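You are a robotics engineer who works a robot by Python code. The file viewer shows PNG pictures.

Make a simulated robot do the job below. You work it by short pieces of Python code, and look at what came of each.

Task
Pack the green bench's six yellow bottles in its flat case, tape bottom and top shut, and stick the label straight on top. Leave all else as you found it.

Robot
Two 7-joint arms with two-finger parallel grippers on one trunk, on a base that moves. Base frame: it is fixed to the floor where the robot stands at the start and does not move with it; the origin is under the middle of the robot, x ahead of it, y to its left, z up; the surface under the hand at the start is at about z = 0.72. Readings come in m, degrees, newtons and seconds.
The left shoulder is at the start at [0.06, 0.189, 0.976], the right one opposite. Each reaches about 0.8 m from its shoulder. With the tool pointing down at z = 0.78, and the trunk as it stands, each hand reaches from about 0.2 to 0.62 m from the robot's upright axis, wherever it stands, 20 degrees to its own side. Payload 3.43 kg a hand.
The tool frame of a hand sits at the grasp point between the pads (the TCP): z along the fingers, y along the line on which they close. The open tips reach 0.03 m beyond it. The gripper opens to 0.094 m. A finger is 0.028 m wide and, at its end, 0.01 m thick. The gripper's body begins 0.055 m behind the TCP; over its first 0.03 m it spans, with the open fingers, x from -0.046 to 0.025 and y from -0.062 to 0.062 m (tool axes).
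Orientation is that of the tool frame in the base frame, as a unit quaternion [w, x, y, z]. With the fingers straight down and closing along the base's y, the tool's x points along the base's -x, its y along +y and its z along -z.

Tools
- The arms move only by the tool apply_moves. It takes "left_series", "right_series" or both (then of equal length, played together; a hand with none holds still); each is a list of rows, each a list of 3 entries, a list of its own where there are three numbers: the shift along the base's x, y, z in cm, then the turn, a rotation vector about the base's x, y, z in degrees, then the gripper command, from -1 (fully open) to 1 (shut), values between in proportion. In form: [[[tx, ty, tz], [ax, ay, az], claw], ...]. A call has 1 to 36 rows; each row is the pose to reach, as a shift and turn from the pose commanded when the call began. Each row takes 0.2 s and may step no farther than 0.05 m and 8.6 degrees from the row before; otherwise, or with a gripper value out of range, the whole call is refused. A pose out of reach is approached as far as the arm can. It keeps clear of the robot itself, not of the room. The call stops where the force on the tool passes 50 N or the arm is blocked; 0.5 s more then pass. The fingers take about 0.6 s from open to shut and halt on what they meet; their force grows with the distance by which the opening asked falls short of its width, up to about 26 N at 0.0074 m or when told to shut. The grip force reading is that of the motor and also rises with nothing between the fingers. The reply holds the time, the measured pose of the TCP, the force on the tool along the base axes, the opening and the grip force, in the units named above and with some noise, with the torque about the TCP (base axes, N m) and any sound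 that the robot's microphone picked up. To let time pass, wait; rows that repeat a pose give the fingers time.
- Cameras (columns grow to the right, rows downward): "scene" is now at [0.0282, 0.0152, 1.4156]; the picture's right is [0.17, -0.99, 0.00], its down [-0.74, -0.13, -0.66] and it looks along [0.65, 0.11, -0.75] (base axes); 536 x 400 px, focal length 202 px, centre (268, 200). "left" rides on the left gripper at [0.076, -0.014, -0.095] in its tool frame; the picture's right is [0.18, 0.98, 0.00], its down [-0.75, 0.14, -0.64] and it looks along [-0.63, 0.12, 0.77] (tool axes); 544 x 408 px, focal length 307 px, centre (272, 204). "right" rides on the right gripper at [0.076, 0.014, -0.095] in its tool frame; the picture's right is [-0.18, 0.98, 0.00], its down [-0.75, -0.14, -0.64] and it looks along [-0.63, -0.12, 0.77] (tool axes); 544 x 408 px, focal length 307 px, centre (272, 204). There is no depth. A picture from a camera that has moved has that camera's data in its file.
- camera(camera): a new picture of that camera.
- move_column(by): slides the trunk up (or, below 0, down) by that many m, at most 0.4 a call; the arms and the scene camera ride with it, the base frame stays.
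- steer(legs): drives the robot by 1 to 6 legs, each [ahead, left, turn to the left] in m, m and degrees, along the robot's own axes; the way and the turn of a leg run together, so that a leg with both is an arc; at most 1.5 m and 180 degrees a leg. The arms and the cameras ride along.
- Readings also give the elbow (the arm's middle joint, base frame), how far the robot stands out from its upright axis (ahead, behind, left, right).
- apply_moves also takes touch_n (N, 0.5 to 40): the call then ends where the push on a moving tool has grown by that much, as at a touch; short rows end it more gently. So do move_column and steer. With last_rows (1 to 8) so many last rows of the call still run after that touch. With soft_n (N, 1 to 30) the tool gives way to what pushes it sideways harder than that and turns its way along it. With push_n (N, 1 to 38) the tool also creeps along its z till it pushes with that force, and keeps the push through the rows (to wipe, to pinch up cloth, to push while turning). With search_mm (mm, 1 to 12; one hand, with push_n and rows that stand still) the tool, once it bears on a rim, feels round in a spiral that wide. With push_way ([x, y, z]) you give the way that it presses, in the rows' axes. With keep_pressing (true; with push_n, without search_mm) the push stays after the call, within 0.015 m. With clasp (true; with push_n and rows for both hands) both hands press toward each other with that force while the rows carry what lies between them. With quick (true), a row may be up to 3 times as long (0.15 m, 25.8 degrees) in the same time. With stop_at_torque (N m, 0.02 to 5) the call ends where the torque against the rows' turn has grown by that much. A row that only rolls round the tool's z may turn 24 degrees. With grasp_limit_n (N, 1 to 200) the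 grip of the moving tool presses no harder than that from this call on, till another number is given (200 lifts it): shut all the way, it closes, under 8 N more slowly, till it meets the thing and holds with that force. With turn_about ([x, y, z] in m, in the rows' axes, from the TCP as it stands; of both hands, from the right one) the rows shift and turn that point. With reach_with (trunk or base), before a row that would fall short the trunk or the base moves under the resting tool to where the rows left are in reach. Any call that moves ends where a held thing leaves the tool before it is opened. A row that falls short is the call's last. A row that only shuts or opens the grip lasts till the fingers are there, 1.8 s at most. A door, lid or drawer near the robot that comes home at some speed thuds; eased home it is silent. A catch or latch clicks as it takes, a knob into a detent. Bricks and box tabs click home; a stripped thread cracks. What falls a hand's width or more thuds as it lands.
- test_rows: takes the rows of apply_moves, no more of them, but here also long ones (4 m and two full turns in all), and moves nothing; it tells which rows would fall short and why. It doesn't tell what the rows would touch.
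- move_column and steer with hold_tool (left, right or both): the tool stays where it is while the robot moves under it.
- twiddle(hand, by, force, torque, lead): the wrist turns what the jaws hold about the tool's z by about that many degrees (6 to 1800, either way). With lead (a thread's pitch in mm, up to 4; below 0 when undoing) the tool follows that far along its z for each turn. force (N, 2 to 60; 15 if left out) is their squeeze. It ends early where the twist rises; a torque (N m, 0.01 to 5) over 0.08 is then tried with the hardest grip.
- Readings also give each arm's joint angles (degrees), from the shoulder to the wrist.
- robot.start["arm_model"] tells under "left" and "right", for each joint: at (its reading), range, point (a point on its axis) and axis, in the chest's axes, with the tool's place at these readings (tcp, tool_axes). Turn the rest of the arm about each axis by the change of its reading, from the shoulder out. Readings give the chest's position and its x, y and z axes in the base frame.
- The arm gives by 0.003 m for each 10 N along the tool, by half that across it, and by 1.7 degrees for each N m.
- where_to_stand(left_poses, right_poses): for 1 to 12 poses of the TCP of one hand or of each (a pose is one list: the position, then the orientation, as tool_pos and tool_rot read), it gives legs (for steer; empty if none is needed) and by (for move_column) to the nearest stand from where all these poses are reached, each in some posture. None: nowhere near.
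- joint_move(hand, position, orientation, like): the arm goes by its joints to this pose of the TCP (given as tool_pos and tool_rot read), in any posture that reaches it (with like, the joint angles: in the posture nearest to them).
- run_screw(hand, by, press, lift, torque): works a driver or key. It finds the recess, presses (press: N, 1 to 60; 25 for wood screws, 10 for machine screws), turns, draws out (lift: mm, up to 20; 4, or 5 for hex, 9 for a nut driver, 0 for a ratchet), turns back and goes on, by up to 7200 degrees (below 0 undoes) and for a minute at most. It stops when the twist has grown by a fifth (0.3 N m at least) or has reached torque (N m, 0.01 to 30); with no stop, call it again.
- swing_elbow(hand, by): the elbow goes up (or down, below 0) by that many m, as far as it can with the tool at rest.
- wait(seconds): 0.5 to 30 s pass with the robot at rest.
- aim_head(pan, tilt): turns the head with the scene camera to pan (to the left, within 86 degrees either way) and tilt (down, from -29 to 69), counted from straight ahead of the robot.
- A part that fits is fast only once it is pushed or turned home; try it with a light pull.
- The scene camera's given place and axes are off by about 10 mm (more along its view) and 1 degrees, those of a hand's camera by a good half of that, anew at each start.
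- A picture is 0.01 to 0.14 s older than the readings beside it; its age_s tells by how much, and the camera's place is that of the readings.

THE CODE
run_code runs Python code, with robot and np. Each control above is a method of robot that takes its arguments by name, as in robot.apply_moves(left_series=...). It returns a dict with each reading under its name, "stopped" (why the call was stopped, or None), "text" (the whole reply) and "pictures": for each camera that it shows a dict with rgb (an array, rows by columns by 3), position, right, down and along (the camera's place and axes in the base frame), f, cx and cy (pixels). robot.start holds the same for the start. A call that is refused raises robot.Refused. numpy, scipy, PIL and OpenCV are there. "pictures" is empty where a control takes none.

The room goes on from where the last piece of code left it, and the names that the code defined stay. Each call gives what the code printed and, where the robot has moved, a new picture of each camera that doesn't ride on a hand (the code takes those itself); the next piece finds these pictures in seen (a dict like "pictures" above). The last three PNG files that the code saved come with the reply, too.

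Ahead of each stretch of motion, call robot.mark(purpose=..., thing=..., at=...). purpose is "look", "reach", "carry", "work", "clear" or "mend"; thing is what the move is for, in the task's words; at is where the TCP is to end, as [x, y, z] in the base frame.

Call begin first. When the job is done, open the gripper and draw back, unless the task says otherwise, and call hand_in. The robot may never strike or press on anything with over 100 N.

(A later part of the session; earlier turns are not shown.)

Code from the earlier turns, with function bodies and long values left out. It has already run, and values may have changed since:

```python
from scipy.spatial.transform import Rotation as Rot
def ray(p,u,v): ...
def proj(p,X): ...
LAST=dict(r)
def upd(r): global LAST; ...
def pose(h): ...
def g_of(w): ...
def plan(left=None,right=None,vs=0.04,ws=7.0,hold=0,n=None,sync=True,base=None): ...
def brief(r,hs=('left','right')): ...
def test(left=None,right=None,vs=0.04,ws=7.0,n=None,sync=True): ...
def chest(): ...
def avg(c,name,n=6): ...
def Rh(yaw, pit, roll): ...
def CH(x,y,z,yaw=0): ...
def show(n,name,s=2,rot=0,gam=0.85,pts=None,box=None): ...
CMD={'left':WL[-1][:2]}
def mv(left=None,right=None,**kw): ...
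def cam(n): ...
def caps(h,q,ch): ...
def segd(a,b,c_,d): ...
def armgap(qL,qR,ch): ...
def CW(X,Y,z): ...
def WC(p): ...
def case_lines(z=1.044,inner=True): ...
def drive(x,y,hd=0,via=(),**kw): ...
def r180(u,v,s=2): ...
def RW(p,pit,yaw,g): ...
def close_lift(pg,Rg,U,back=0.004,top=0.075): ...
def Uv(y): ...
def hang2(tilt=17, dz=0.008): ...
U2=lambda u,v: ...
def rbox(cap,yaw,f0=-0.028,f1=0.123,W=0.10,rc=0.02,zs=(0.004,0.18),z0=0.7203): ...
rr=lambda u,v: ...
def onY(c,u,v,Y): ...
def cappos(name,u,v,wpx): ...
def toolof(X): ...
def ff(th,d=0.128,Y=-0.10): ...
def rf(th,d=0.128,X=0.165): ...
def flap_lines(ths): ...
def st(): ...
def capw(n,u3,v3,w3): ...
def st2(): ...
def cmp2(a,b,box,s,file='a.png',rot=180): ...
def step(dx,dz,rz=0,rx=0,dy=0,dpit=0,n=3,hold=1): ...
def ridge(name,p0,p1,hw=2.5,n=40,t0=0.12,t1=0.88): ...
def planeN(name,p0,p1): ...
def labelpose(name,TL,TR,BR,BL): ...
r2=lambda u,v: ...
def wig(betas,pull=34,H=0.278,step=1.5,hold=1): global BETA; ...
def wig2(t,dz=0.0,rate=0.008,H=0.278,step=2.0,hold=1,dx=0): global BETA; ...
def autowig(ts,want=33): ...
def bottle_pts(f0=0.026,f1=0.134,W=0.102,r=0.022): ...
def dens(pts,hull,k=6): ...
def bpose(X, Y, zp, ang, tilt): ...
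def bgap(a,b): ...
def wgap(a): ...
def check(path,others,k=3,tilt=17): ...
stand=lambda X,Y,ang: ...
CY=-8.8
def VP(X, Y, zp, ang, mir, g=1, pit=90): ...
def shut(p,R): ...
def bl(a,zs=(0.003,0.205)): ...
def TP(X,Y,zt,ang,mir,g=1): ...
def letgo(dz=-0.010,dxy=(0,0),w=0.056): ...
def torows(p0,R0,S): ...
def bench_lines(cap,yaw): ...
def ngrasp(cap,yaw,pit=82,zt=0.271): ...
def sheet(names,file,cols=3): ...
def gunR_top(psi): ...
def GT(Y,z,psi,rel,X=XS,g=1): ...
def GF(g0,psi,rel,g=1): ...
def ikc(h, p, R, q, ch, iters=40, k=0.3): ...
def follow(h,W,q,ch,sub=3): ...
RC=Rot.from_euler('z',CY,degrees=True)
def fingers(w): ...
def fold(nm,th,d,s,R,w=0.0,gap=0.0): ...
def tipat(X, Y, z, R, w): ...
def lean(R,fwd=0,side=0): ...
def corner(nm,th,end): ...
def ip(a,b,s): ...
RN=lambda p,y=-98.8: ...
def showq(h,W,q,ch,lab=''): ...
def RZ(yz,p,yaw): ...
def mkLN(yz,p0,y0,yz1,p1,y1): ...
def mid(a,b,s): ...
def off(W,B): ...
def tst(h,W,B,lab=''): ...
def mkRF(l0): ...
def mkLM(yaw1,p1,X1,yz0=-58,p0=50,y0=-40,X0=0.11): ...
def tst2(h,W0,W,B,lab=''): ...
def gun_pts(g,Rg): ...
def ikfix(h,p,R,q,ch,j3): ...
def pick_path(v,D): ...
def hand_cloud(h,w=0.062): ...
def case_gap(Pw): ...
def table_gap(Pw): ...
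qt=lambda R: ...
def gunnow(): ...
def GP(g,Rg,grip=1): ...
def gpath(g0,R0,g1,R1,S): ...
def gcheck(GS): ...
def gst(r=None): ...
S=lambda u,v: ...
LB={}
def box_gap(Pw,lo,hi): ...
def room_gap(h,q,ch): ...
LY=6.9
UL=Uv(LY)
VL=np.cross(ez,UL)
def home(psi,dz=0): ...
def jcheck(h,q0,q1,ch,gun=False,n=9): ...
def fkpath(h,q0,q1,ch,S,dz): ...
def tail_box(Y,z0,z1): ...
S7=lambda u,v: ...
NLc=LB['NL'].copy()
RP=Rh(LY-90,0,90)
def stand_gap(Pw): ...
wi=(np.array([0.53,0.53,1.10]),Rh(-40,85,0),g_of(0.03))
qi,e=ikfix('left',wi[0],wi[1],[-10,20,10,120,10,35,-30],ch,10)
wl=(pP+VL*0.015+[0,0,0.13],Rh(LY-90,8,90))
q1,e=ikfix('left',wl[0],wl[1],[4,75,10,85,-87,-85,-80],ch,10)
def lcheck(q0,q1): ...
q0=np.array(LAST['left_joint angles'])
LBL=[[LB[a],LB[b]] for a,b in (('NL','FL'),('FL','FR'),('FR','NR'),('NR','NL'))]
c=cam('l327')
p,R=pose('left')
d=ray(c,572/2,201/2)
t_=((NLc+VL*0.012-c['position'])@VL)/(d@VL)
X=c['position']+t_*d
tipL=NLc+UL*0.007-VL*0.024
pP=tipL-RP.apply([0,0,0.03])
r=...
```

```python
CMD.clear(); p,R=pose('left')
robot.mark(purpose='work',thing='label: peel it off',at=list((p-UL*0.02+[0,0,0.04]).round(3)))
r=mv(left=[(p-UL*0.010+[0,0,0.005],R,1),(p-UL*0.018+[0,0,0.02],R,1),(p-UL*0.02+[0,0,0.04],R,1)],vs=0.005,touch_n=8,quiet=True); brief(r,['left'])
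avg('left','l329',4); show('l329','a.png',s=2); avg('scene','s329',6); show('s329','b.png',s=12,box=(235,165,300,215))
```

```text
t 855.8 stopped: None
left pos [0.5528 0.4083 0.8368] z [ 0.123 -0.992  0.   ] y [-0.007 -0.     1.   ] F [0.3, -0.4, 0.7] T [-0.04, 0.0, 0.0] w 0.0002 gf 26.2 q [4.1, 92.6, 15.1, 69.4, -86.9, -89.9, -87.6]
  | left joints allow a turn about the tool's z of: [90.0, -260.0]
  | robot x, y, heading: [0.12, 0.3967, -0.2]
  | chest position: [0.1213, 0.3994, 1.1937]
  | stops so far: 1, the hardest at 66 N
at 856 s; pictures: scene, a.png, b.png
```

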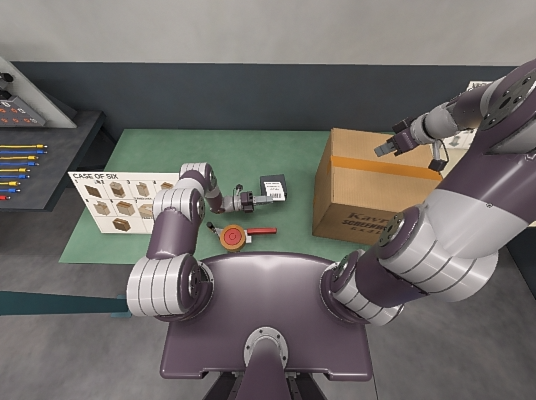

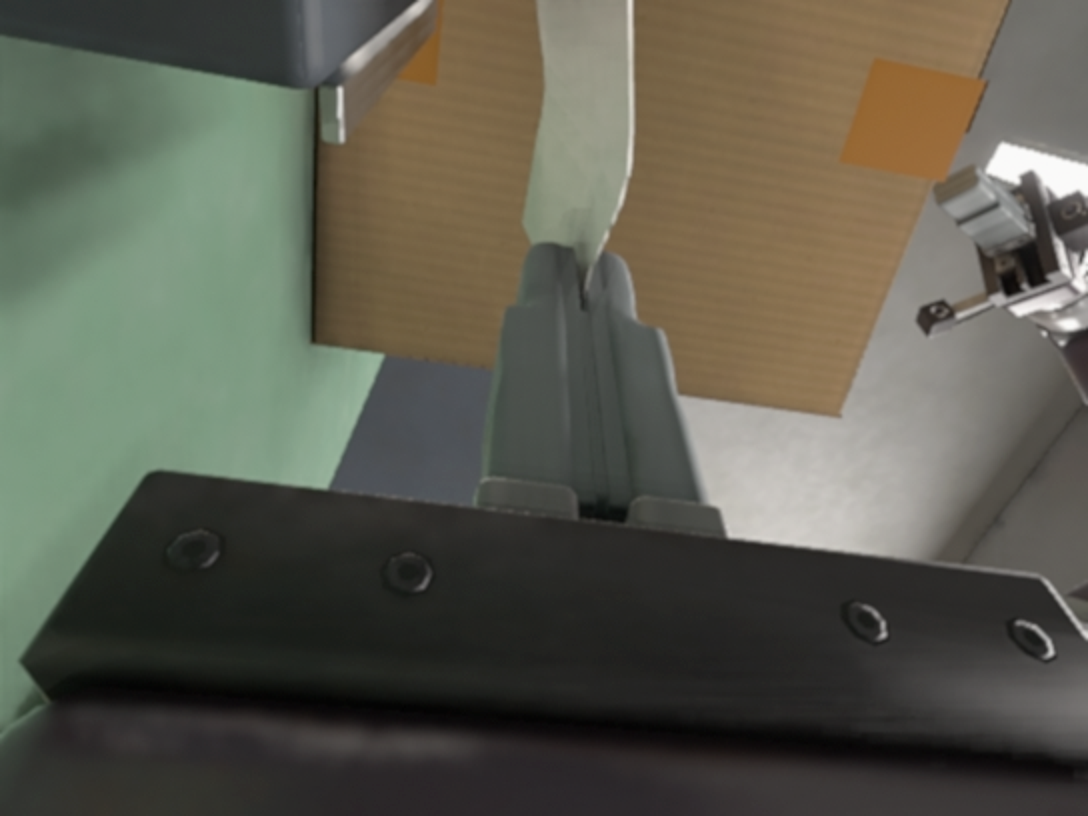

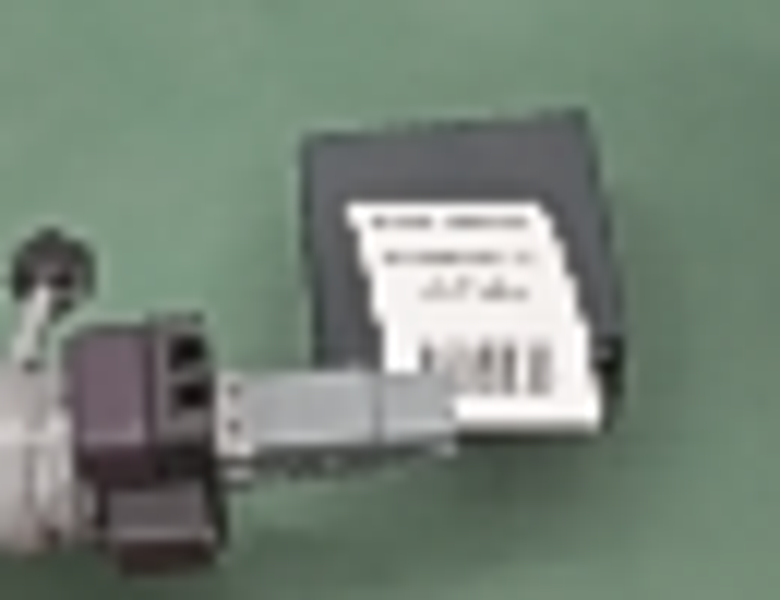

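```python
p,R=CMD['left']
robot.mark(purpose='carry',thing='label',at=list(CW(0.03,-0.045,1.075).round(3)))
W=[(p+[-0.005,0,0.08],R,1),(np.array([0.55,0.42,1.02]),Rh(-60,3,90),1),(np.array([0.58,0.43,1.12]),Rh(-25,6,90),1)]
t=test(left=W)
for w in W:
    q,e=ikc('left',w[0],w[1],LAST['left_joint angles'],chest()); print(q.round(),round(e,4),room_gap('left',q,chest()),round(armgap(q,LAST['right_joint angles'],chest())[0],3))
if 'every row' in t['text']:
    r=mv(left=W,vs=0.025,ws=5,hold=2,quiet=True); brief(r,['left'])
avg('left','l330',4); show('l330','a.png',s=2); avg('scene','s330',8); show('s330','b.png',s=8,box=(200,100,330,200)); avg('right','r330',4); show('r330','c.png',s=2,rot=180)
```

```text
11 rows: every row is in reach
[  4.  76.  19.  86. -87. -90. -91.] 0.0 {'case': 0.362, 'stand': 0.073, 'bench': 0.147} 0.238
[  2.  49.  27. 115. -62. -92. -99.] 0.0001 {'case': 0.348, 'stand': 0.094, 'bench': 0.262} 0.238
[-18.  26.  24. 135.  -6. -88. -90.] 0.0 {'case': 0.282, 'stand': 0.221, 'bench': 0.373} 0.233
t 860.4 stopped: None
left pos [0.5817 0.4291 1.1197] z [ 0.899 -0.423 -0.113] y [ 0.104 -0.045  0.994] F [0.1, 0.6, -0.3] T [-0.03, -0.02, 0.0] w 0.0002 gf 26.1 q [-18.3, 25.6, 22.3, 135.8, -6.7, -87.4, -90.4]
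  | left joints allow a turn about the tool's z of: [80.0, -260.0]
  | robot x, y, heading: [0.12, 0.3967, -0.2]
  | chest position: [0.1202, 0.3981, 1.1919]
  | stops so far: 1, the hardest at 66 N
at 860 s; pictures: scene, a.png, b.png, c.png
```

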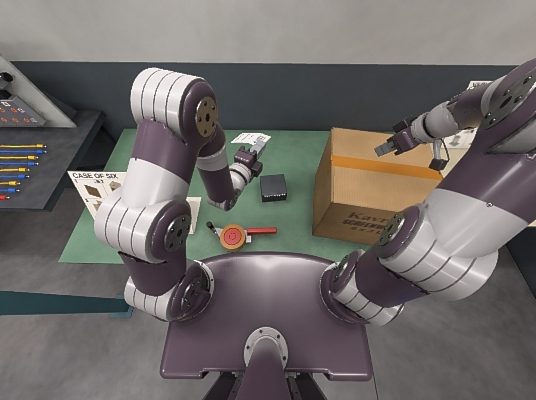

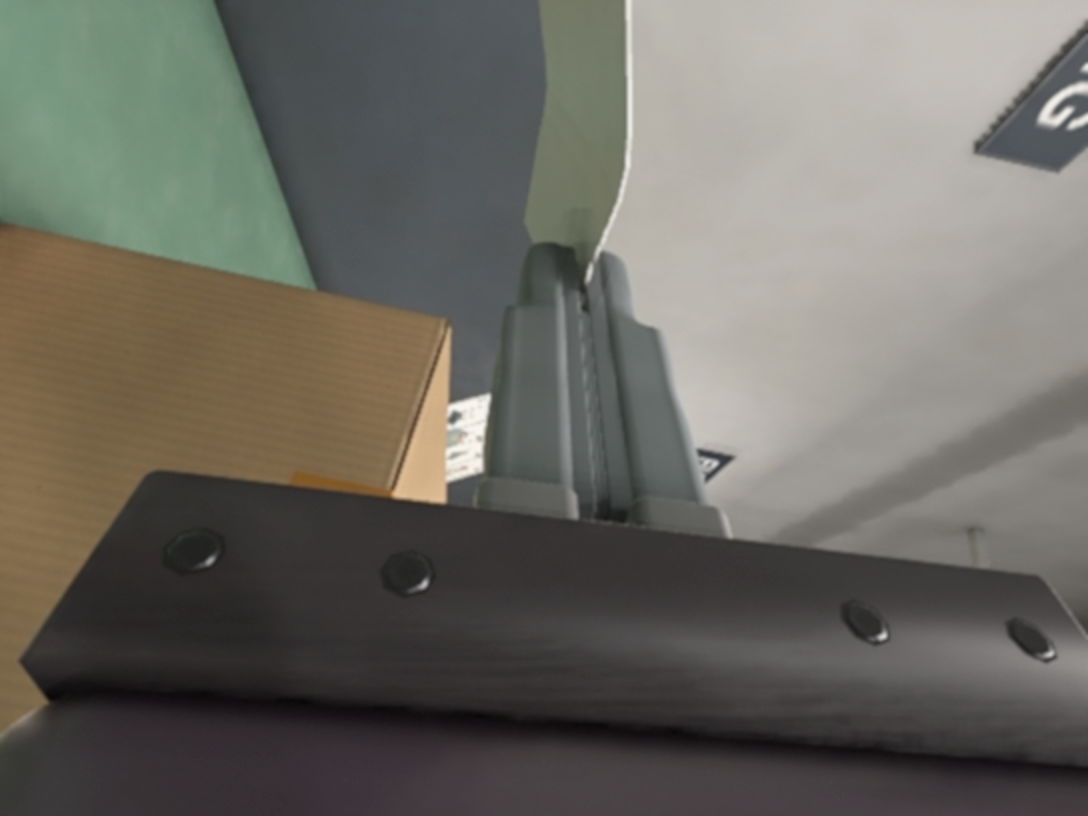

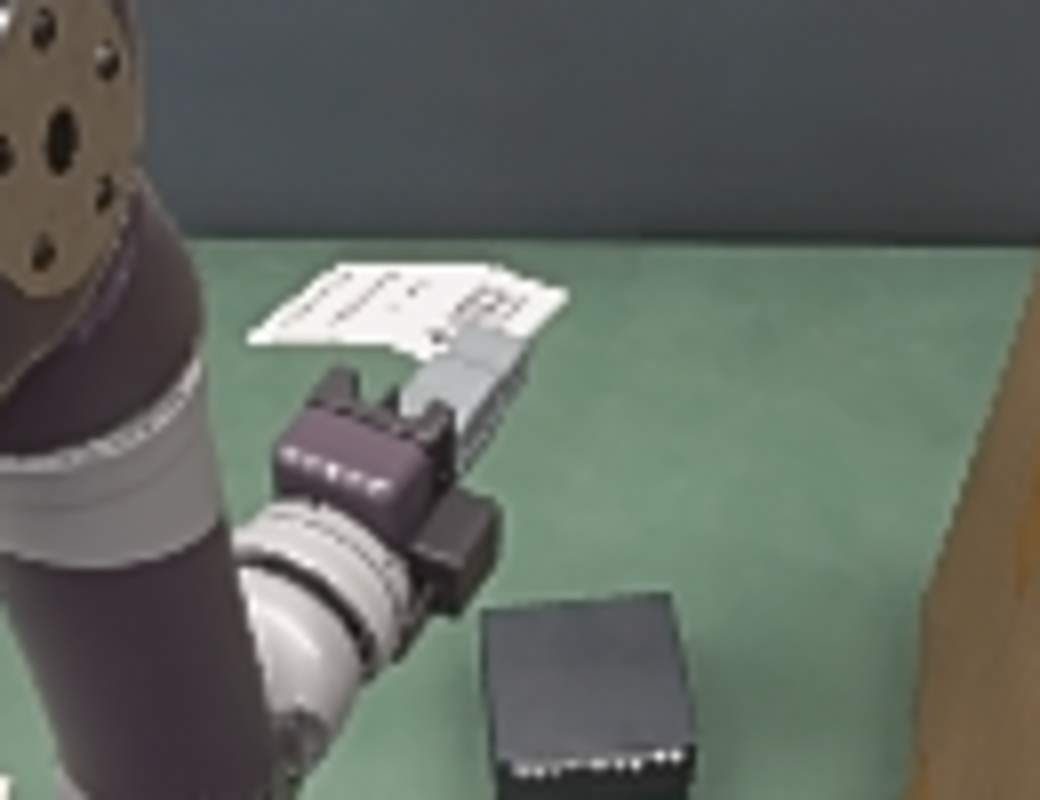

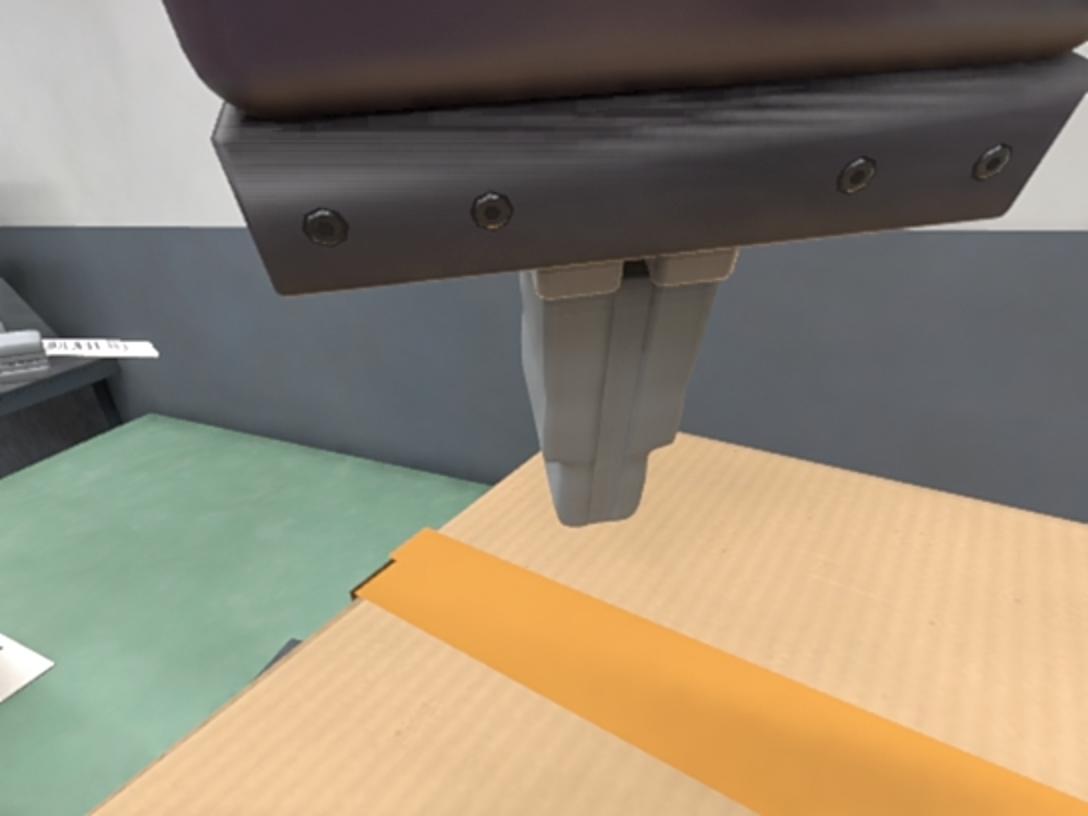

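```python
from scipy.optimize import least_squares
LL,LW=0.115,0.078
def lab_tool(x,n=5,w=(4,2.3,1.0,0.3)):
    phi,dx,dz,k,t0=x; ang=np.radians(t0+np.r_[0,np.cumsum(np.array(w[:n-1])*k)]); s=LL/n
    U=np.r_[0,np.cumsum(s*np.cos(ang))]; N=-np.r_[0,np.cumsum(s*np.sin(ang))]
    Rp=Rot.from_euler('y',phi,degrees=True); o=np.array([dx,0,dz])
    return Rp.apply(np.c_[U,N,0*U])+o, Rp.apply(np.c_[U,N,0*U+LW])+o
def lab_lines(x,p,R):
    A,B=lab_tool(x); A=p+R.apply(A); B=p+R.apply(B); return [[A[i],A[i+1]] for i in range(5)]+[[B[i],B[i+1]] for i in range(5)]+[[A[0],B[0]],[A[-1],B[-1]]]
p,R=pose('left'); cs,cl,cr=cam('s330'),cam('l330'),cam('r330'); S8=lambda u,v:np.array([200+u/8,100+v/8])
def res(x):
    A,B=lab_tool(x[:5]); A=p+R.apply(A); B=p+R.apply(B); o=x[5:7]
    r_=[proj(cs,A[-1])+o-S8(247,340),proj(cs,B[-1])+o-S8(340,264),proj(cs,B[0])+o-S8(570,291),0.5*(proj(cl,B[0])-[262,111]),0.3*(proj(cr,B[0])-r180(158,356)),proj(cs,p+R.apply([0,0.01,0.03]))+o-S8(500,334)]
    def dl(c,Q,uv):
        q=np.array([proj(c,a) for a in Q if (a-c['position'])@c['along']>0.02]); return np.interp(uv[1],q[::-1,1],q[::-1,0])-uv[0]
    e=[dl(cl,B,(273,42)),dl(cl,B,(270,2)),dl(cl,A,(314,80)),dl(cl,A,(314,2))]
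    return np.r_[np.concatenate(r_),0.5*np.array(e),(x[1]+0.004)/0.004,(x[2]-0.006)/0.004,x[5:7]*0.5]
f=least_squares(res,[0,-0.004,0.006,3,0,0,0]); LX=f.x[:5]; print(f.x.round(4),f.fun.round(1)); print(np.round(lab_tool(LX),4))
show('s330','a.png',s=8,box=(200,100,330,200),pts=lab_lines(LX,p,R)); show('l330','b.png',s=2,pts=lab_lines(LX,p,R))
```

```text
[-16.5166   0.0157   0.0059   4.943   -3.4558  -2.631    1.7814] [ 0.6 -0.1  4.6 -0.4 -2.5 -0.1  8.   2.6  1.1  2.2 -2.1  0.3  5.8  2.9
 -1.9 -4.2  4.9 -0.  -1.3  0.9]
[[[ 0.0157  0.      0.0059]
  [ 0.0377  0.0014  0.0124]
  [ 0.0589 -0.0051  0.0187]
  [ 0.0784 -0.0158  0.0245]
  [ 0.097  -0.0282  0.03  ]
  [ 0.1152 -0.0411  0.0354]]

 [[-0.0065  0.      0.0806]
  [ 0.0155  0.0014  0.0872]
  [ 0.0367 -0.0051  0.0934]
  [ 0.0562 -0.0158  0.0992]
  [ 0.0748 -0.0282  0.1047]
  [ 0.093  -0.0411  0.1102]]]
at 860 s; pictures: a.png, b.png
```

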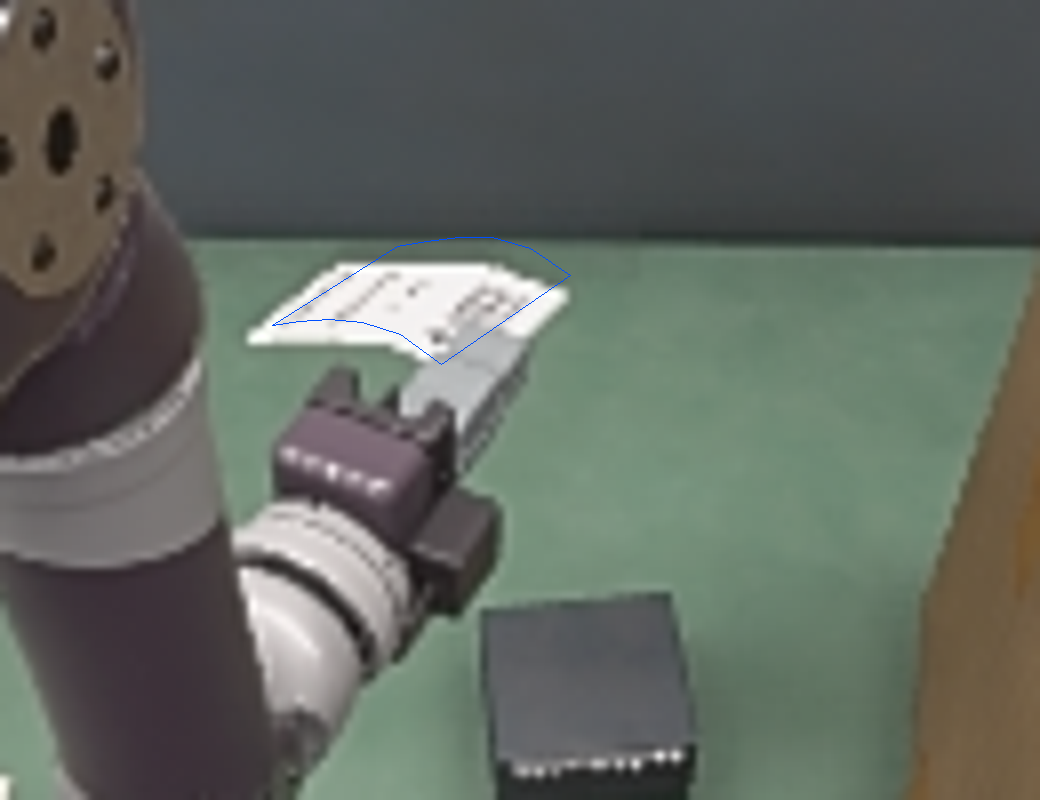

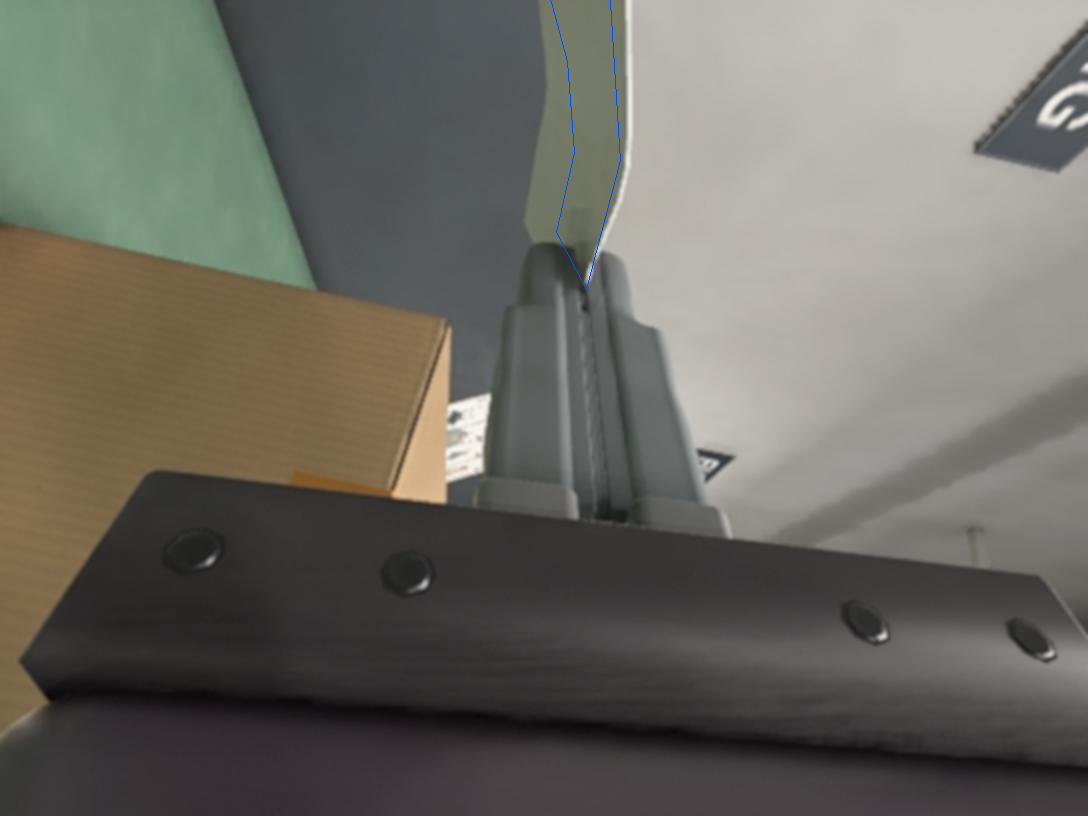

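```python
def lab_tool(x,n=5):
    phi,dx,dz,sag,dy,t0=x[:6]; ang=np.radians(t0+np.r_[0,np.cumsum(x[6:6+n-1])]); s=LL/n
    U=np.r_[0,np.cumsum(s*np.cos(ang))]; N=-np.r_[0,np.cumsum(s*np.sin(ang))]
    Rp=Rot.from_euler('y',phi,degrees=True)*Rot.from_euler('x',sag,degrees=True); o=np.array([dx,dy,dz])
    return Rp.apply(np.c_[U,N,0*U])+o, Rp.apply(np.c_[U,N,0*U+LW])+o
def pl_dist(c,Q,uv,o=0):
    q=np.array([proj(c,a)+o for a in Q if (a-c['position'])@c['along']>0.02]); best=None
    for a,b in zip(q[:-1],q[1:]):
        d=b-a; s=np.clip((uv-a)@d/(d@d),0,1); v=uv-(a+s*d); e=np.linalg.norm(v)*np.sign(d[0]*v[1]-d[1]*v[0])
        if best is None or abs(e)<abs(best): best=e
    return best
def res(x):
    A,B=lab_tool(x[:10]); A=p+R.apply(A); B=p+R.apply(B); o=x[10:12]
    r_=[proj(cs,A[-1])+o-S8(247,340),proj(cs,B[-1])+o-S8(340,264),proj(cs,B[0])+o-S8(570,291),0.5*(proj(cl,B[0])-[262,111]),0.3*(proj(cr,B[0])-r180(158,356)),proj(cs,p+R.apply([0,0.01,0.03]))+o-S8(500,334)]
    e=[0.5*pl_dist(cl,B,np.array(u)) for u in [(273,42),(270,2),(267,75)]]+[0.5*pl_dist(cl,A,np.array(u)) for u in [(314,80),(314,2),(309,102),(296,135)]]
    e+=[pl_dist(cs,B,S8(*u),o) for u in [(492,265),(420,264)]]+[pl_dist(cs,A,S8(*u),o) for u in [(385,345),(425,358),(320,343)]]
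    return np.r_[np.concatenate(r_),e,(x[1]+0.004)/0.004,(x[2]-0.006)/0.004,x[4]/0.002,x[10:12]*0.3,np.diff(x[6:10])*0.1,x[9]*0.1]
f=least_squares(res,[0,-0.004,0.006,5,0,-3,8,8,4,2,0,0],x_scale=[1,.001,.001,1,.001,1,1,1,1,1,1,1]); LX=f.x[:10]; print(f.x.round(4),f.fun.round(1)); print(np.round(lab_tool(LX),4))
show('s330','a.png',s=8,box=(200,100,330,200),pts=lab_lines(LX,p,R)); show('l330','b.png',s=2,pts=lab_lines(LX,p,R))
```

```text
[-0.5397 -0.0057  0.0067  8.9007  0.0015 -0.2362  1.2843 13.9431  5.5456
  1.2155 -0.3439  0.5531] [ 0.   0.3  0.1 -0.  -0.   0.7 -0.6  0.1 -0.3 -0.2  0.2 -1.   0.6 -1.3
  0.   0.7  0.1  0.9 -1.6  0.5 -0.5  0.1  0.2 -0.3 -0.4  0.2  0.7 -0.1
  0.2  1.3 -0.8 -0.4  0.1]
[[[-0.0057  0.0015  0.0067]
  [ 0.0173  0.0016  0.0069]
  [ 0.0403  0.0012  0.0071]
  [ 0.0625 -0.0047  0.0064]
  [ 0.0841 -0.0127  0.0053]
  [ 0.1054 -0.0211  0.0042]]

 [[-0.0064 -0.0106  0.0837]
  [ 0.0166 -0.0105  0.084 ]
  [ 0.0396 -0.0109  0.0841]
  [ 0.0618 -0.0168  0.0834]
  [ 0.0833 -0.0248  0.0824]
  [ 0.1047 -0.0332  0.0813]]]
at 860 s; pictures: a.png, b.png
```

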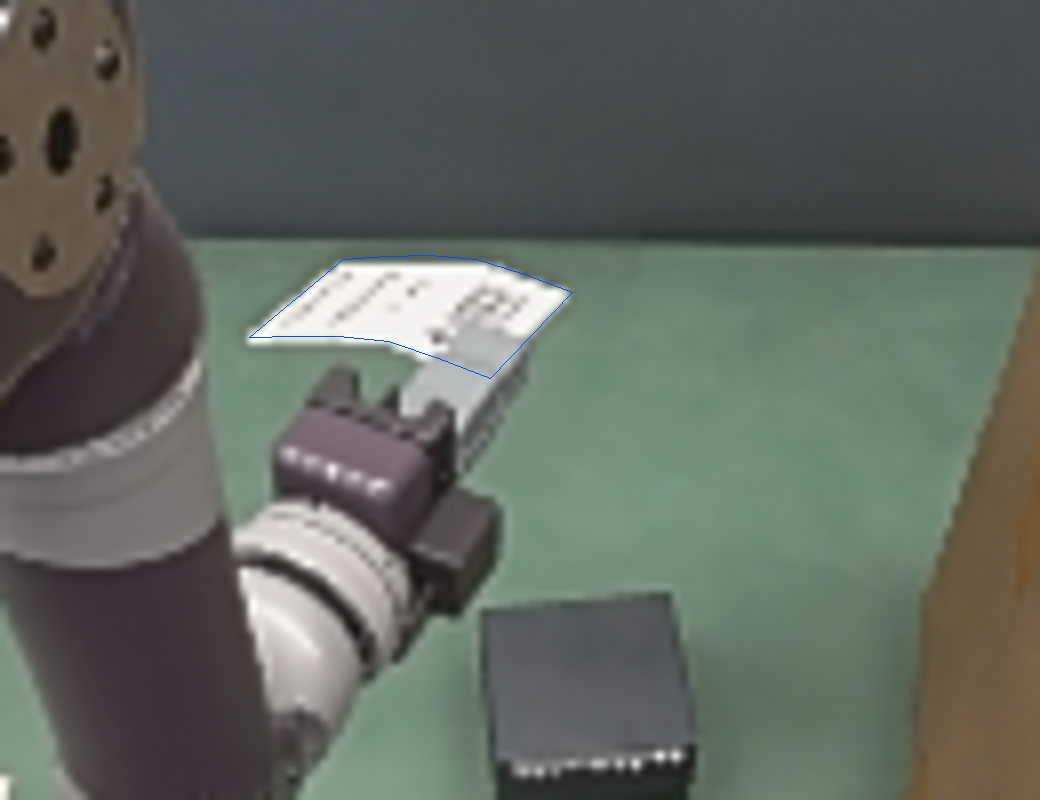

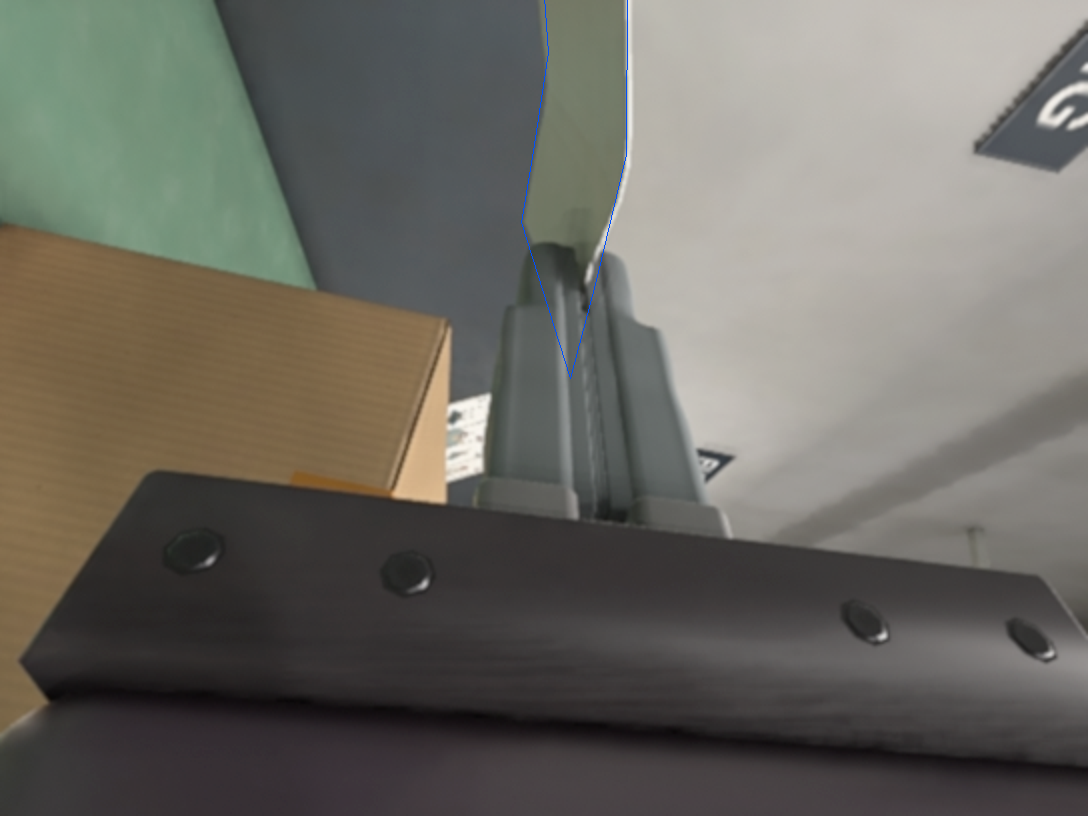

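```python
ZT=1.0475
def lay_pose(pit,rol,gap,Xc=0.078,Yfar=0.0595,yaw=None):
    # far edge of the label: its middle at (Xc,Yfar), its lowest corner gap above the top; long sides along the seam
    A,B=lab_tool(LX); best=None
    for y in np.arange(CY-6,CY+6,0.1):
        R=Rh(y,pit,90-rol); e=RC.inv().apply(R.apply(B[-1]-A[-1])); s=abs(np.arctan2(e[1],e[0]))
        if best is None or s<best[0]: best=(s,R)
    R=best[1]; m=R.apply((A[-1]+B[-1])/2); p=CW(Xc,Yfar,ZT)-m; p[2]=ZT+gap-min(R.apply(A[-1])[2],R.apply(B[-1])[2]); return (p,R,1)
for rol in (8,-8):
    w=lay_pose(-6,rol,0); A,B=lab_tool(LX); print(rol,WC(w[0]).round(3),[WC(w[0]+w[1].apply(a)).round(3).tolist() for a in (A[0],B[0],A[-1],B[-1])],'finger gap %.3f'%case_gap(w[0]+w[1].apply(fingers(0))),'hand %.3f'%case_gap(w[0]+w[1].apply(hand_cloud('left',0))))
RPr=RZ(60,72,110); wr=tipat(0.078,0.04,ZT,RPr,0)
for B in [(-0.03,-0.08,1.30),(0.0,-0.10,1.30),(-0.03,-0.04,1.30)]:
    ch=CH(*B); qL,e1=ikc('left',w[0],w[1],LAST['left_joint angles'],ch); qR,e2=ikc('right',wr[0],wr[1],LAST['right_joint angles'],ch); print(B,qL.round(),qR.round(),round(e1+e2,4),np.round(armgap(qL,qR,ch),3))
    rows=plan(left=off([w],B),right=off([(wr[0]+[0,-0.1,0.06],wr[1],1),wr],B),n=20); print('   ',robot.test_rows(**rows)['text'][:200])
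```

```text
8 [ 0.034 -0.042  1.086] [[0.041, -0.047, 1.089], [0.119, -0.047, 1.085], [0.039, 0.059, 1.051], [0.117, 0.06, 1.048]] finger gap 0.012 hand 0.013
-8 [ 0.033 -0.048  1.057] [[0.039, -0.054, 1.059], [0.117, -0.054, 1.055], [0.039, 0.059, 1.051], [0.117, 0.06, 1.048]] finger gap 0.000 hand 0.001
(-0.03, -0.08, 1.3) [ -28.   59.   47.   92.   20. -114.  -92.] [-31.  52.   8.  76.  18.  29. -93.] 0.0002 [0.011 1.    3.   ]
    every row is in reach
(0.0, -0.1, 1.3) [ -27.   48.   70.   81.   19. -114.  -92.] [-35.  51.   7.  82.  18.  26. -90.] 0.0003 [0.015 5.    4.   ]
    every row is in reach
(-0.03, -0.04, 1.3) [ -36.   65.   36.   97.   29. -111.  -90.] [ -27.   48.   11.   81.   22.   27. -101.] 0.0003 [0.015 5.    4.   ]
    every row is in reach
at 860 s; pictures: scene
```

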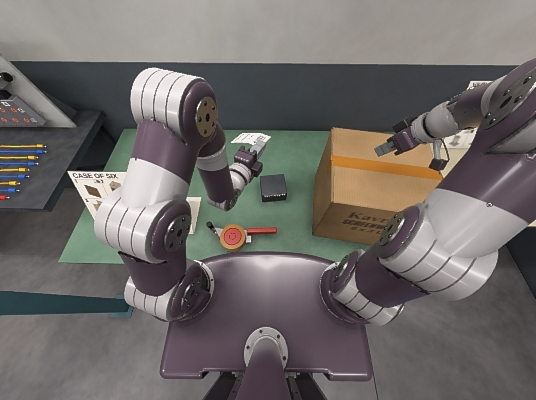

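```python
w=lay_pose(-5,8,0)
for RPr,nm in ((RZ(50,66,105),'a'),(RZ(70,62,110),'b')):
  wr=tipat(0.082,0.042,ZT,RPr,0)
  PLh=w[0]+w[1].apply(np.r_[hand_cloud('left',0),fingers(0)]); PRh=wr[0]+wr[1].apply(np.r_[hand_cloud('right',0),fingers(0)]); print(nm,'hand gap %.3f'%np.linalg.norm(PLh[:,None]-PRh[None],axis=2).min())
  for B in [(-0.12,-0.04,1.192),(-0.10,-0.09,1.192),(-0.07,-0.09,1.192)]:
    ch=CH(*B); qL,e1=ikc('left',w[0],w[1],LAST['left_joint angles'],ch); qR,e2=ikc('right',wr[0],wr[1],LAST['right_joint angles'],ch); print(B,qL.round(),qR.round(),round(e1+e2,4),np.round(armgap(qL,qR,ch),3))
    rows=plan(left=off([w],B),right=off([(wr[0]+[0,-0.1,0.06],wr[1],1),wr],B),n=20); print('   ',robot.test_rows(**rows)['text'][:200])
```

```text
a hand gap 0.004
(-0.12, -0.04, 1.192) [-27.  45.  21. 110.  20. -91. -83.] [-23.  52.   1.  63.  16.  43. -92.] 0.0001 [-0.016  5.     4.   ]
    every row is in reach
(-0.1, -0.09, 1.192) [-20.  42.  25. 116.  13. -98. -81.] [-29.  54.  -0.  62.  13.  43. -84.] 0.0001 [-0.016  5.     4.   ]
    every row is in reach
(-0.07, -0.09, 1.192) [ -22.   39.   29.  119.   16. -102.  -80.] [-30.  47.   3.  71.  13.  37. -84.] 0.0001 [-0.016  5.     4.   ]
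    every row is in reach
b hand gap 0.011
(-0.12, -0.04, 1.192) [-27.  45.  21. 110.  20. -91. -83.] [ -19.   56.    0.   58.   28.   51. -106.] 0.0002 [-0.024  5.     4.   ]
    right hand would fall short: row 15, 16 (row 15: joint 6 at its end (1 is at the shoulder); short by 0.019 m and 4.0 degrees; another posture of the arm reaches the last pose; with reach_with the robo
(-0.1, -0.09, 1.192) [-20.  42.  25. 116.  13. -98. -81.] [ -25.   56.    0.   58.   27.   48. -100.] 0.0003 [-0.024  5.     4.   ]
    every row is in reach
(-0.07, -0.09, 1.192) [ -22.   39.   29.  119.   16. -102.  -80.] [ -26.   48.    4.   68.   29.   43. -102.] 0.0002 [-0.023  5.     4.   ]
    every row is in reach
at 860 s; pictures: scene
```

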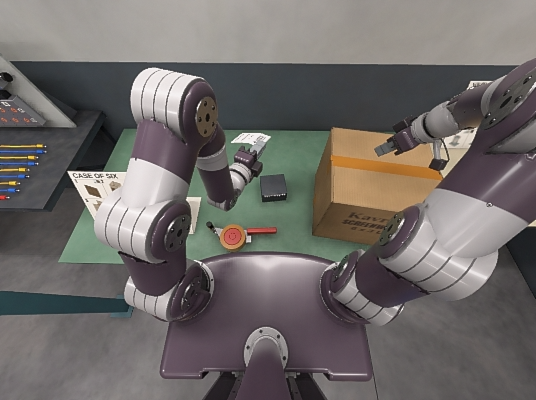

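```python
from scipy.spatial import cKDTree
def boxpts(lo,hi,d=0.008):
    g=[np.linspace(a,b,max(2,int((b-a)/d)+1)) for a,b in zip(lo,hi)]; return np.array(np.meshgrid(*g)).reshape(3,-1).T
def dense_hand(h,w=0.0):
    s=-1 if h=='left' else 1
    return np.r_[fingers(w)[::3],boxpts([-0.025,-0.058,-0.11],[0.025,0.058,-0.055]),boxpts([-0.046,-0.02,-0.11],[-0.025,0.02,-0.055]),boxpts([0.06,0.014*s-0.018,-0.125],[0.105,0.014*s+0.018,-0.085]),boxpts([-0.035,-0.035,-0.24],[0.035,0.035,-0.11],0.015),boxpts([0.03,-0.01,-0.16],[0.09,0.01,-0.12])]
TL=cKDTree(w[0]+w[1].apply(dense_hand('left',0.012))); DR=dense_hand('right'); out=[]
for B in [(-0.10,-0.04,1.192),(-0.07,-0.04,1.24)]:
  ch=CH(*B); qL,e1=ikc('left',w[0],w[1],LAST['left_joint angles'],ch); print(B,qL.round())
  for yz in (0,25):
    for pit in (66,74,80):
      for yaw in (-80,-45,-10,110):
        wr=tipat(0.09,0.043,ZT,RZ(yz,pit,yaw),0); g=TL.query(wr[0]+wr[1].apply(DR))[0].min()
        qR,e2=ikc('right',wr[0],wr[1],[-25,50,5,65,10,40,-yaw+20],ch)
        if e2<0.001 and qR[5]<51: out.append((round(g,3),B,yz,pit,yaw,qR.round().tolist(),np.round(armgap(qL,qR,ch),3).tolist()))
for o in sorted(out,reverse=True)[:10]: print(o)
```

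```text
(-0.1, -0.04, 1.192) [-29.  44.  23. 113.  22. -94. -82.]
(-0.07, -0.04, 1.24) [ -32.   49.   29.  109.   25. -102.  -79.]
(np.float64(0.026), (-0.07, -0.04, 1.24), 0, 74, -80, [-32.0, 53.0, 4.0, 65.0, -12.0, 44.0, 120.0], [-0.048, 1.0, 2.0])
(np.float64(0.023), (-0.07, -0.04, 1.24), 0, 66, -80, [-34.0, 47.0, 10.0, 72.0, -24.0, 34.0, 132.0], [-0.054, 1.0, 2.0])
(np.float64(0.023), (-0.1, -0.04, 1.192), 0, 66, -80, [-32.0, 50.0, 3.0, 65.0, -18.0, 43.0, 124.0], [-0.039, 1.0, 2.0])
(np.float64(0.021), (-0.07, -0.04, 1.24), 0, 74, -45, [-32.0, 53.0, 4.0, 65.0, -12.0, 45.0, 85.0], [-0.048, 1.0, 2.0])
(np.float64(0.02), (-0.07, -0.04, 1.24), 0, 74, 110, [-32.0, 53.0, 4.0, 65.0, -12.0, 44.0, -70.0], [-0.048, 1.0, 2.0])
(np.float64(0.019), (-0.07, -0.04, 1.24), 0, 74, -10, [-32.0, 53.0, 4.0, 65.0, -12.0, 44.0, 50.0], [-0.048, 1.0, 2.0])
(np.float64(0.017), (-0.07, -0.04, 1.24), 25, 74, -80, [-29.0, 51.0, 6.0, 68.0, -2.0, 40.0, 111.0], [-0.031, 1.0, 2.0])
(np.float64(0.015), (-0.07, -0.04, 1.24), 0, 66, 110, [-34.0, 47.0, 10.0, 72.0, -24.0, 34.0, -58.0], [-0.054, 1.0, 2.0])
(np.float64(0.015), (-0.1, -0.04, 1.192), 0, 66, 110, [-32.0, 50.0, 3.0, 65.0, -18.0, 43.0, -66.0], [-0.039, 1.0, 2.0])
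(np.float64(0.014), (-0.07, -0.04, 1.24), 0, 66, -45, [-34.0, 47.0, 9.0, 72.0, -24.0, 34.0, 97.0], [-0.053, 1.0, 2.0])
at 860 s; pictures: none, as the robot has not moved
```

```python
out=[]
for hd in (20,35):
  for bx in (-0.12,-0.06,0.0):
    for by in (-0.12,-0.2):
      for cz in (1.192,1.26):
        ch=CH(bx,by,cz,hd); qL,e1=ikfix('left',w[0],w[1],[-30,45,20,110,10,-95,-85],ch,20)
        if e1>0.001 or qL[5]<-106 or qL[3]>138: continue
        for yz,pit in ((20,70),(20,78)):
            wr=tipat(0.09,0.043,ZT,RZ(yz,pit,115),0); g=TL.query(wr[0]+wr[1].apply(DR))[0].min()
            qR,e2=ikfix('right',wr[0],wr[1],[-15,50,5,65,10,40,-80],ch,8)
            if e2<0.001 and qR[5]<51: out.append((round(float(armgap(qL,qR,ch)[0]),3),round(float(g),3),(bx,by,cz,hd),yz,pit,qL.round().tolist(),qR.round().tolist(),np.round(min(segd(a,b,c_,d)-r1-r2 for (a,b,r1) in caps('left',qL,ch)[:4] for (c_,d,r2) in caps('right',qR,ch)[:4]),3)))
for o in sorted(out,key=lambda o:-o[-1]-2*o[1])[:12]: print(o)
```

```text
(0.004, 0.016, (-0.12, -0.2, 1.26, 35), 20, 78, [-33.0, 62.0, 20.0, 82.0, -9.0, -80.0, -80.0], [-6.0, 58.0, 8.0, 53.0, -5.0, 50.0, -71.0], np.float64(0.063))
(0.004, 0.016, (-0.06, -0.2, 1.192, 35), 20, 78, [-33.0, 47.0, 20.0, 105.0, -9.0, -87.0, -81.0], [-10.0, 42.0, 8.0, 70.0, -7.0, 49.0, -66.0], np.float64(0.062))
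(0.004, 0.016, (-0.12, -0.12, 1.192, 35), 20, 78, [-44.0, 51.0, 20.0, 88.0, 3.0, -74.0, -83.0], [1.0, 42.0, 8.0, 71.0, -4.0, 48.0, -79.0], np.float64(0.058))
(0.004, 0.016, (-0.12, -0.12, 1.26, 35), 20, 78, [-44.0, 63.0, 20.0, 81.0, 3.0, -78.0, -83.0], [1.0, 48.0, 8.0, 74.0, -4.0, 38.0, -78.0], np.float64(0.058))
(0.004, 0.016, (-0.06, -0.2, 1.26, 35), 20, 78, [-33.0, 59.0, 20.0, 98.0, -9.0, -92.0, -81.0], [-10.0, 49.0, 8.0, 72.0, -8.0, 40.0, -65.0], np.float64(0.058))
(0.004, 0.016, (-0.06, -0.12, 1.192, 35), 20, 78, [-46.0, 47.0, 20.0, 103.0, 4.0, -85.0, -83.0], [-3.0, 33.0, 8.0, 88.0, -6.0, 40.0, -73.0], np.float64(0.051))
(-0.002, 0.006, (-0.12, -0.2, 1.192, 35), 20, 70, [-33.0, 51.0, 20.0, 89.0, -9.0, -75.0, -79.0], [-7.0, 46.0, 8.0, 64.0, -11.0, 44.0, -67.0], np.float64(0.069))
(0.004, 0.016, (-0.06, -0.12, 1.26, 35), 20, 78, [-46.0, 59.0, 20.0, 96.0, 4.0, -90.0, -82.0], [-3.0, 41.0, 8.0, 90.0, -7.0, 30.0, -71.0], np.float64(0.048))
(0.004, 0.016, (0.0, -0.2, 1.192, 35), 20, 78, [-33.0, 45.0, 20.0, 119.0, -9.0, -98.0, -83.0], [-15.0, 35.0, 8.0, 84.0, -9.0, 43.0, -59.0], np.float64(0.048))
(-0.002, 0.006, (-0.12, -0.2, 1.26, 35), 20, 70, [-33.0, 62.0, 20.0, 82.0, -9.0, -80.0, -80.0], [-7.0, 52.0, 8.0, 67.0, -13.0, 35.0, -64.0], np.float64(0.067))
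(-0.002, 0.006, (-0.12, -0.12, 1.26, 35), 20, 70, [-44.0, 63.0, 20.0, 81.0, 3.0, -78.0, -83.0], [1.0, 44.0, 8.0, 84.0, -12.0, 24.0, -71.0], np.float64(0.063))
(0.004, 0.016, (0.0, -0.12, 1.192, 35), 20, 78, [-48.0, 45.0, 20.0, 117.0, 6.0, -97.0, -82.0], [-8.0, 26.0, 8.0, 101.0, -8.0, 34.0, -66.0], np.float64(0.042))
at 860 s; pictures: none, as the robot has not moved
```

```python
r=drive(-0.06,-0.14,via=[(-0.05,0.25)])
avg('right','r331',4); show('r331','a.png',s=2,rot=180,pts=tail_box(-0.1765,1.044,0.99))
r=upd(robot.steer(legs=[[0,0,35]])); CMD.clear(); brief(r)
r=upd(robot.aim_head(pan=-20,tilt=52))
avg('scene','s332',6); show('s332','b.png',s=2,pts=case_lines(1.047,inner=False)+lab_lines(LX,*pose('left'))); avg('left','l332',3); show('l332','c.png',s=2,pts=lab_lines(LX,*pose('left')))
```

```text
t 864.3 stopped: None
left pos [ 0.401  -0.1055  1.1184] z [ 0.901 -0.42  -0.11 ] y [ 0.101 -0.045  0.994] F [-0.4, 0.0, 0.0] T [0.03, 0.0, -0.04] w 0.0002 gf 25.5 q [-17.9, 25.7, 22.4, 135.8, -6.9, -87.6, -90.4]
right pos [ 0.3713 -0.4772  1.1603] z [ 0.347  0.243 -0.906] y [-0.574  0.819 -0.001] F [0.3, 0.0, 0.1] T [0.01, 0.01, 0.03] w 0.0001 gf 20.2 q [33.6, 12.0, 9.2, 105.9, 32.1, 48.0, -89.6]
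  | robot x, y, heading: [-0.0649, -0.1424, -0.1]
  | chest position: [-0.0588, -0.1392, 1.1921]
  | stops so far: 1, the hardest at 66 N
t 866.5 stopped: None
left pos [0.2992 0.1502 1.1206] z [ 0.979  0.173 -0.109] y [0.107 0.02  0.994] F [0.4, 0.0, -0.4] T [0.01, 0.02, 0.01] w 0.0002 gf 26.2 q [-18.1, 25.7, 22.3, 135.8, -6.8, -87.5, -90.4]
right pos [ 0.4875 -0.1704  1.159 ] z [ 0.142  0.4   -0.906] y [-0.94   0.341  0.003] F [-0.2, -0.5, 0.1] T [0.0, 0.03, 0.01] w 0.0001 gf 20.1 q [33.8, 12.1, 9.2, 105.8, 32.1, 48.0, -89.7]
  | robot x, y, heading: [-0.0603, -0.1367, 35.3]
  | chest position: [-0.0584, -0.1404, 1.1904]
  | stops so far: 1, the hardest at 66 N
at 868 s; pictures: scene, a.png, b.png, c.png
```

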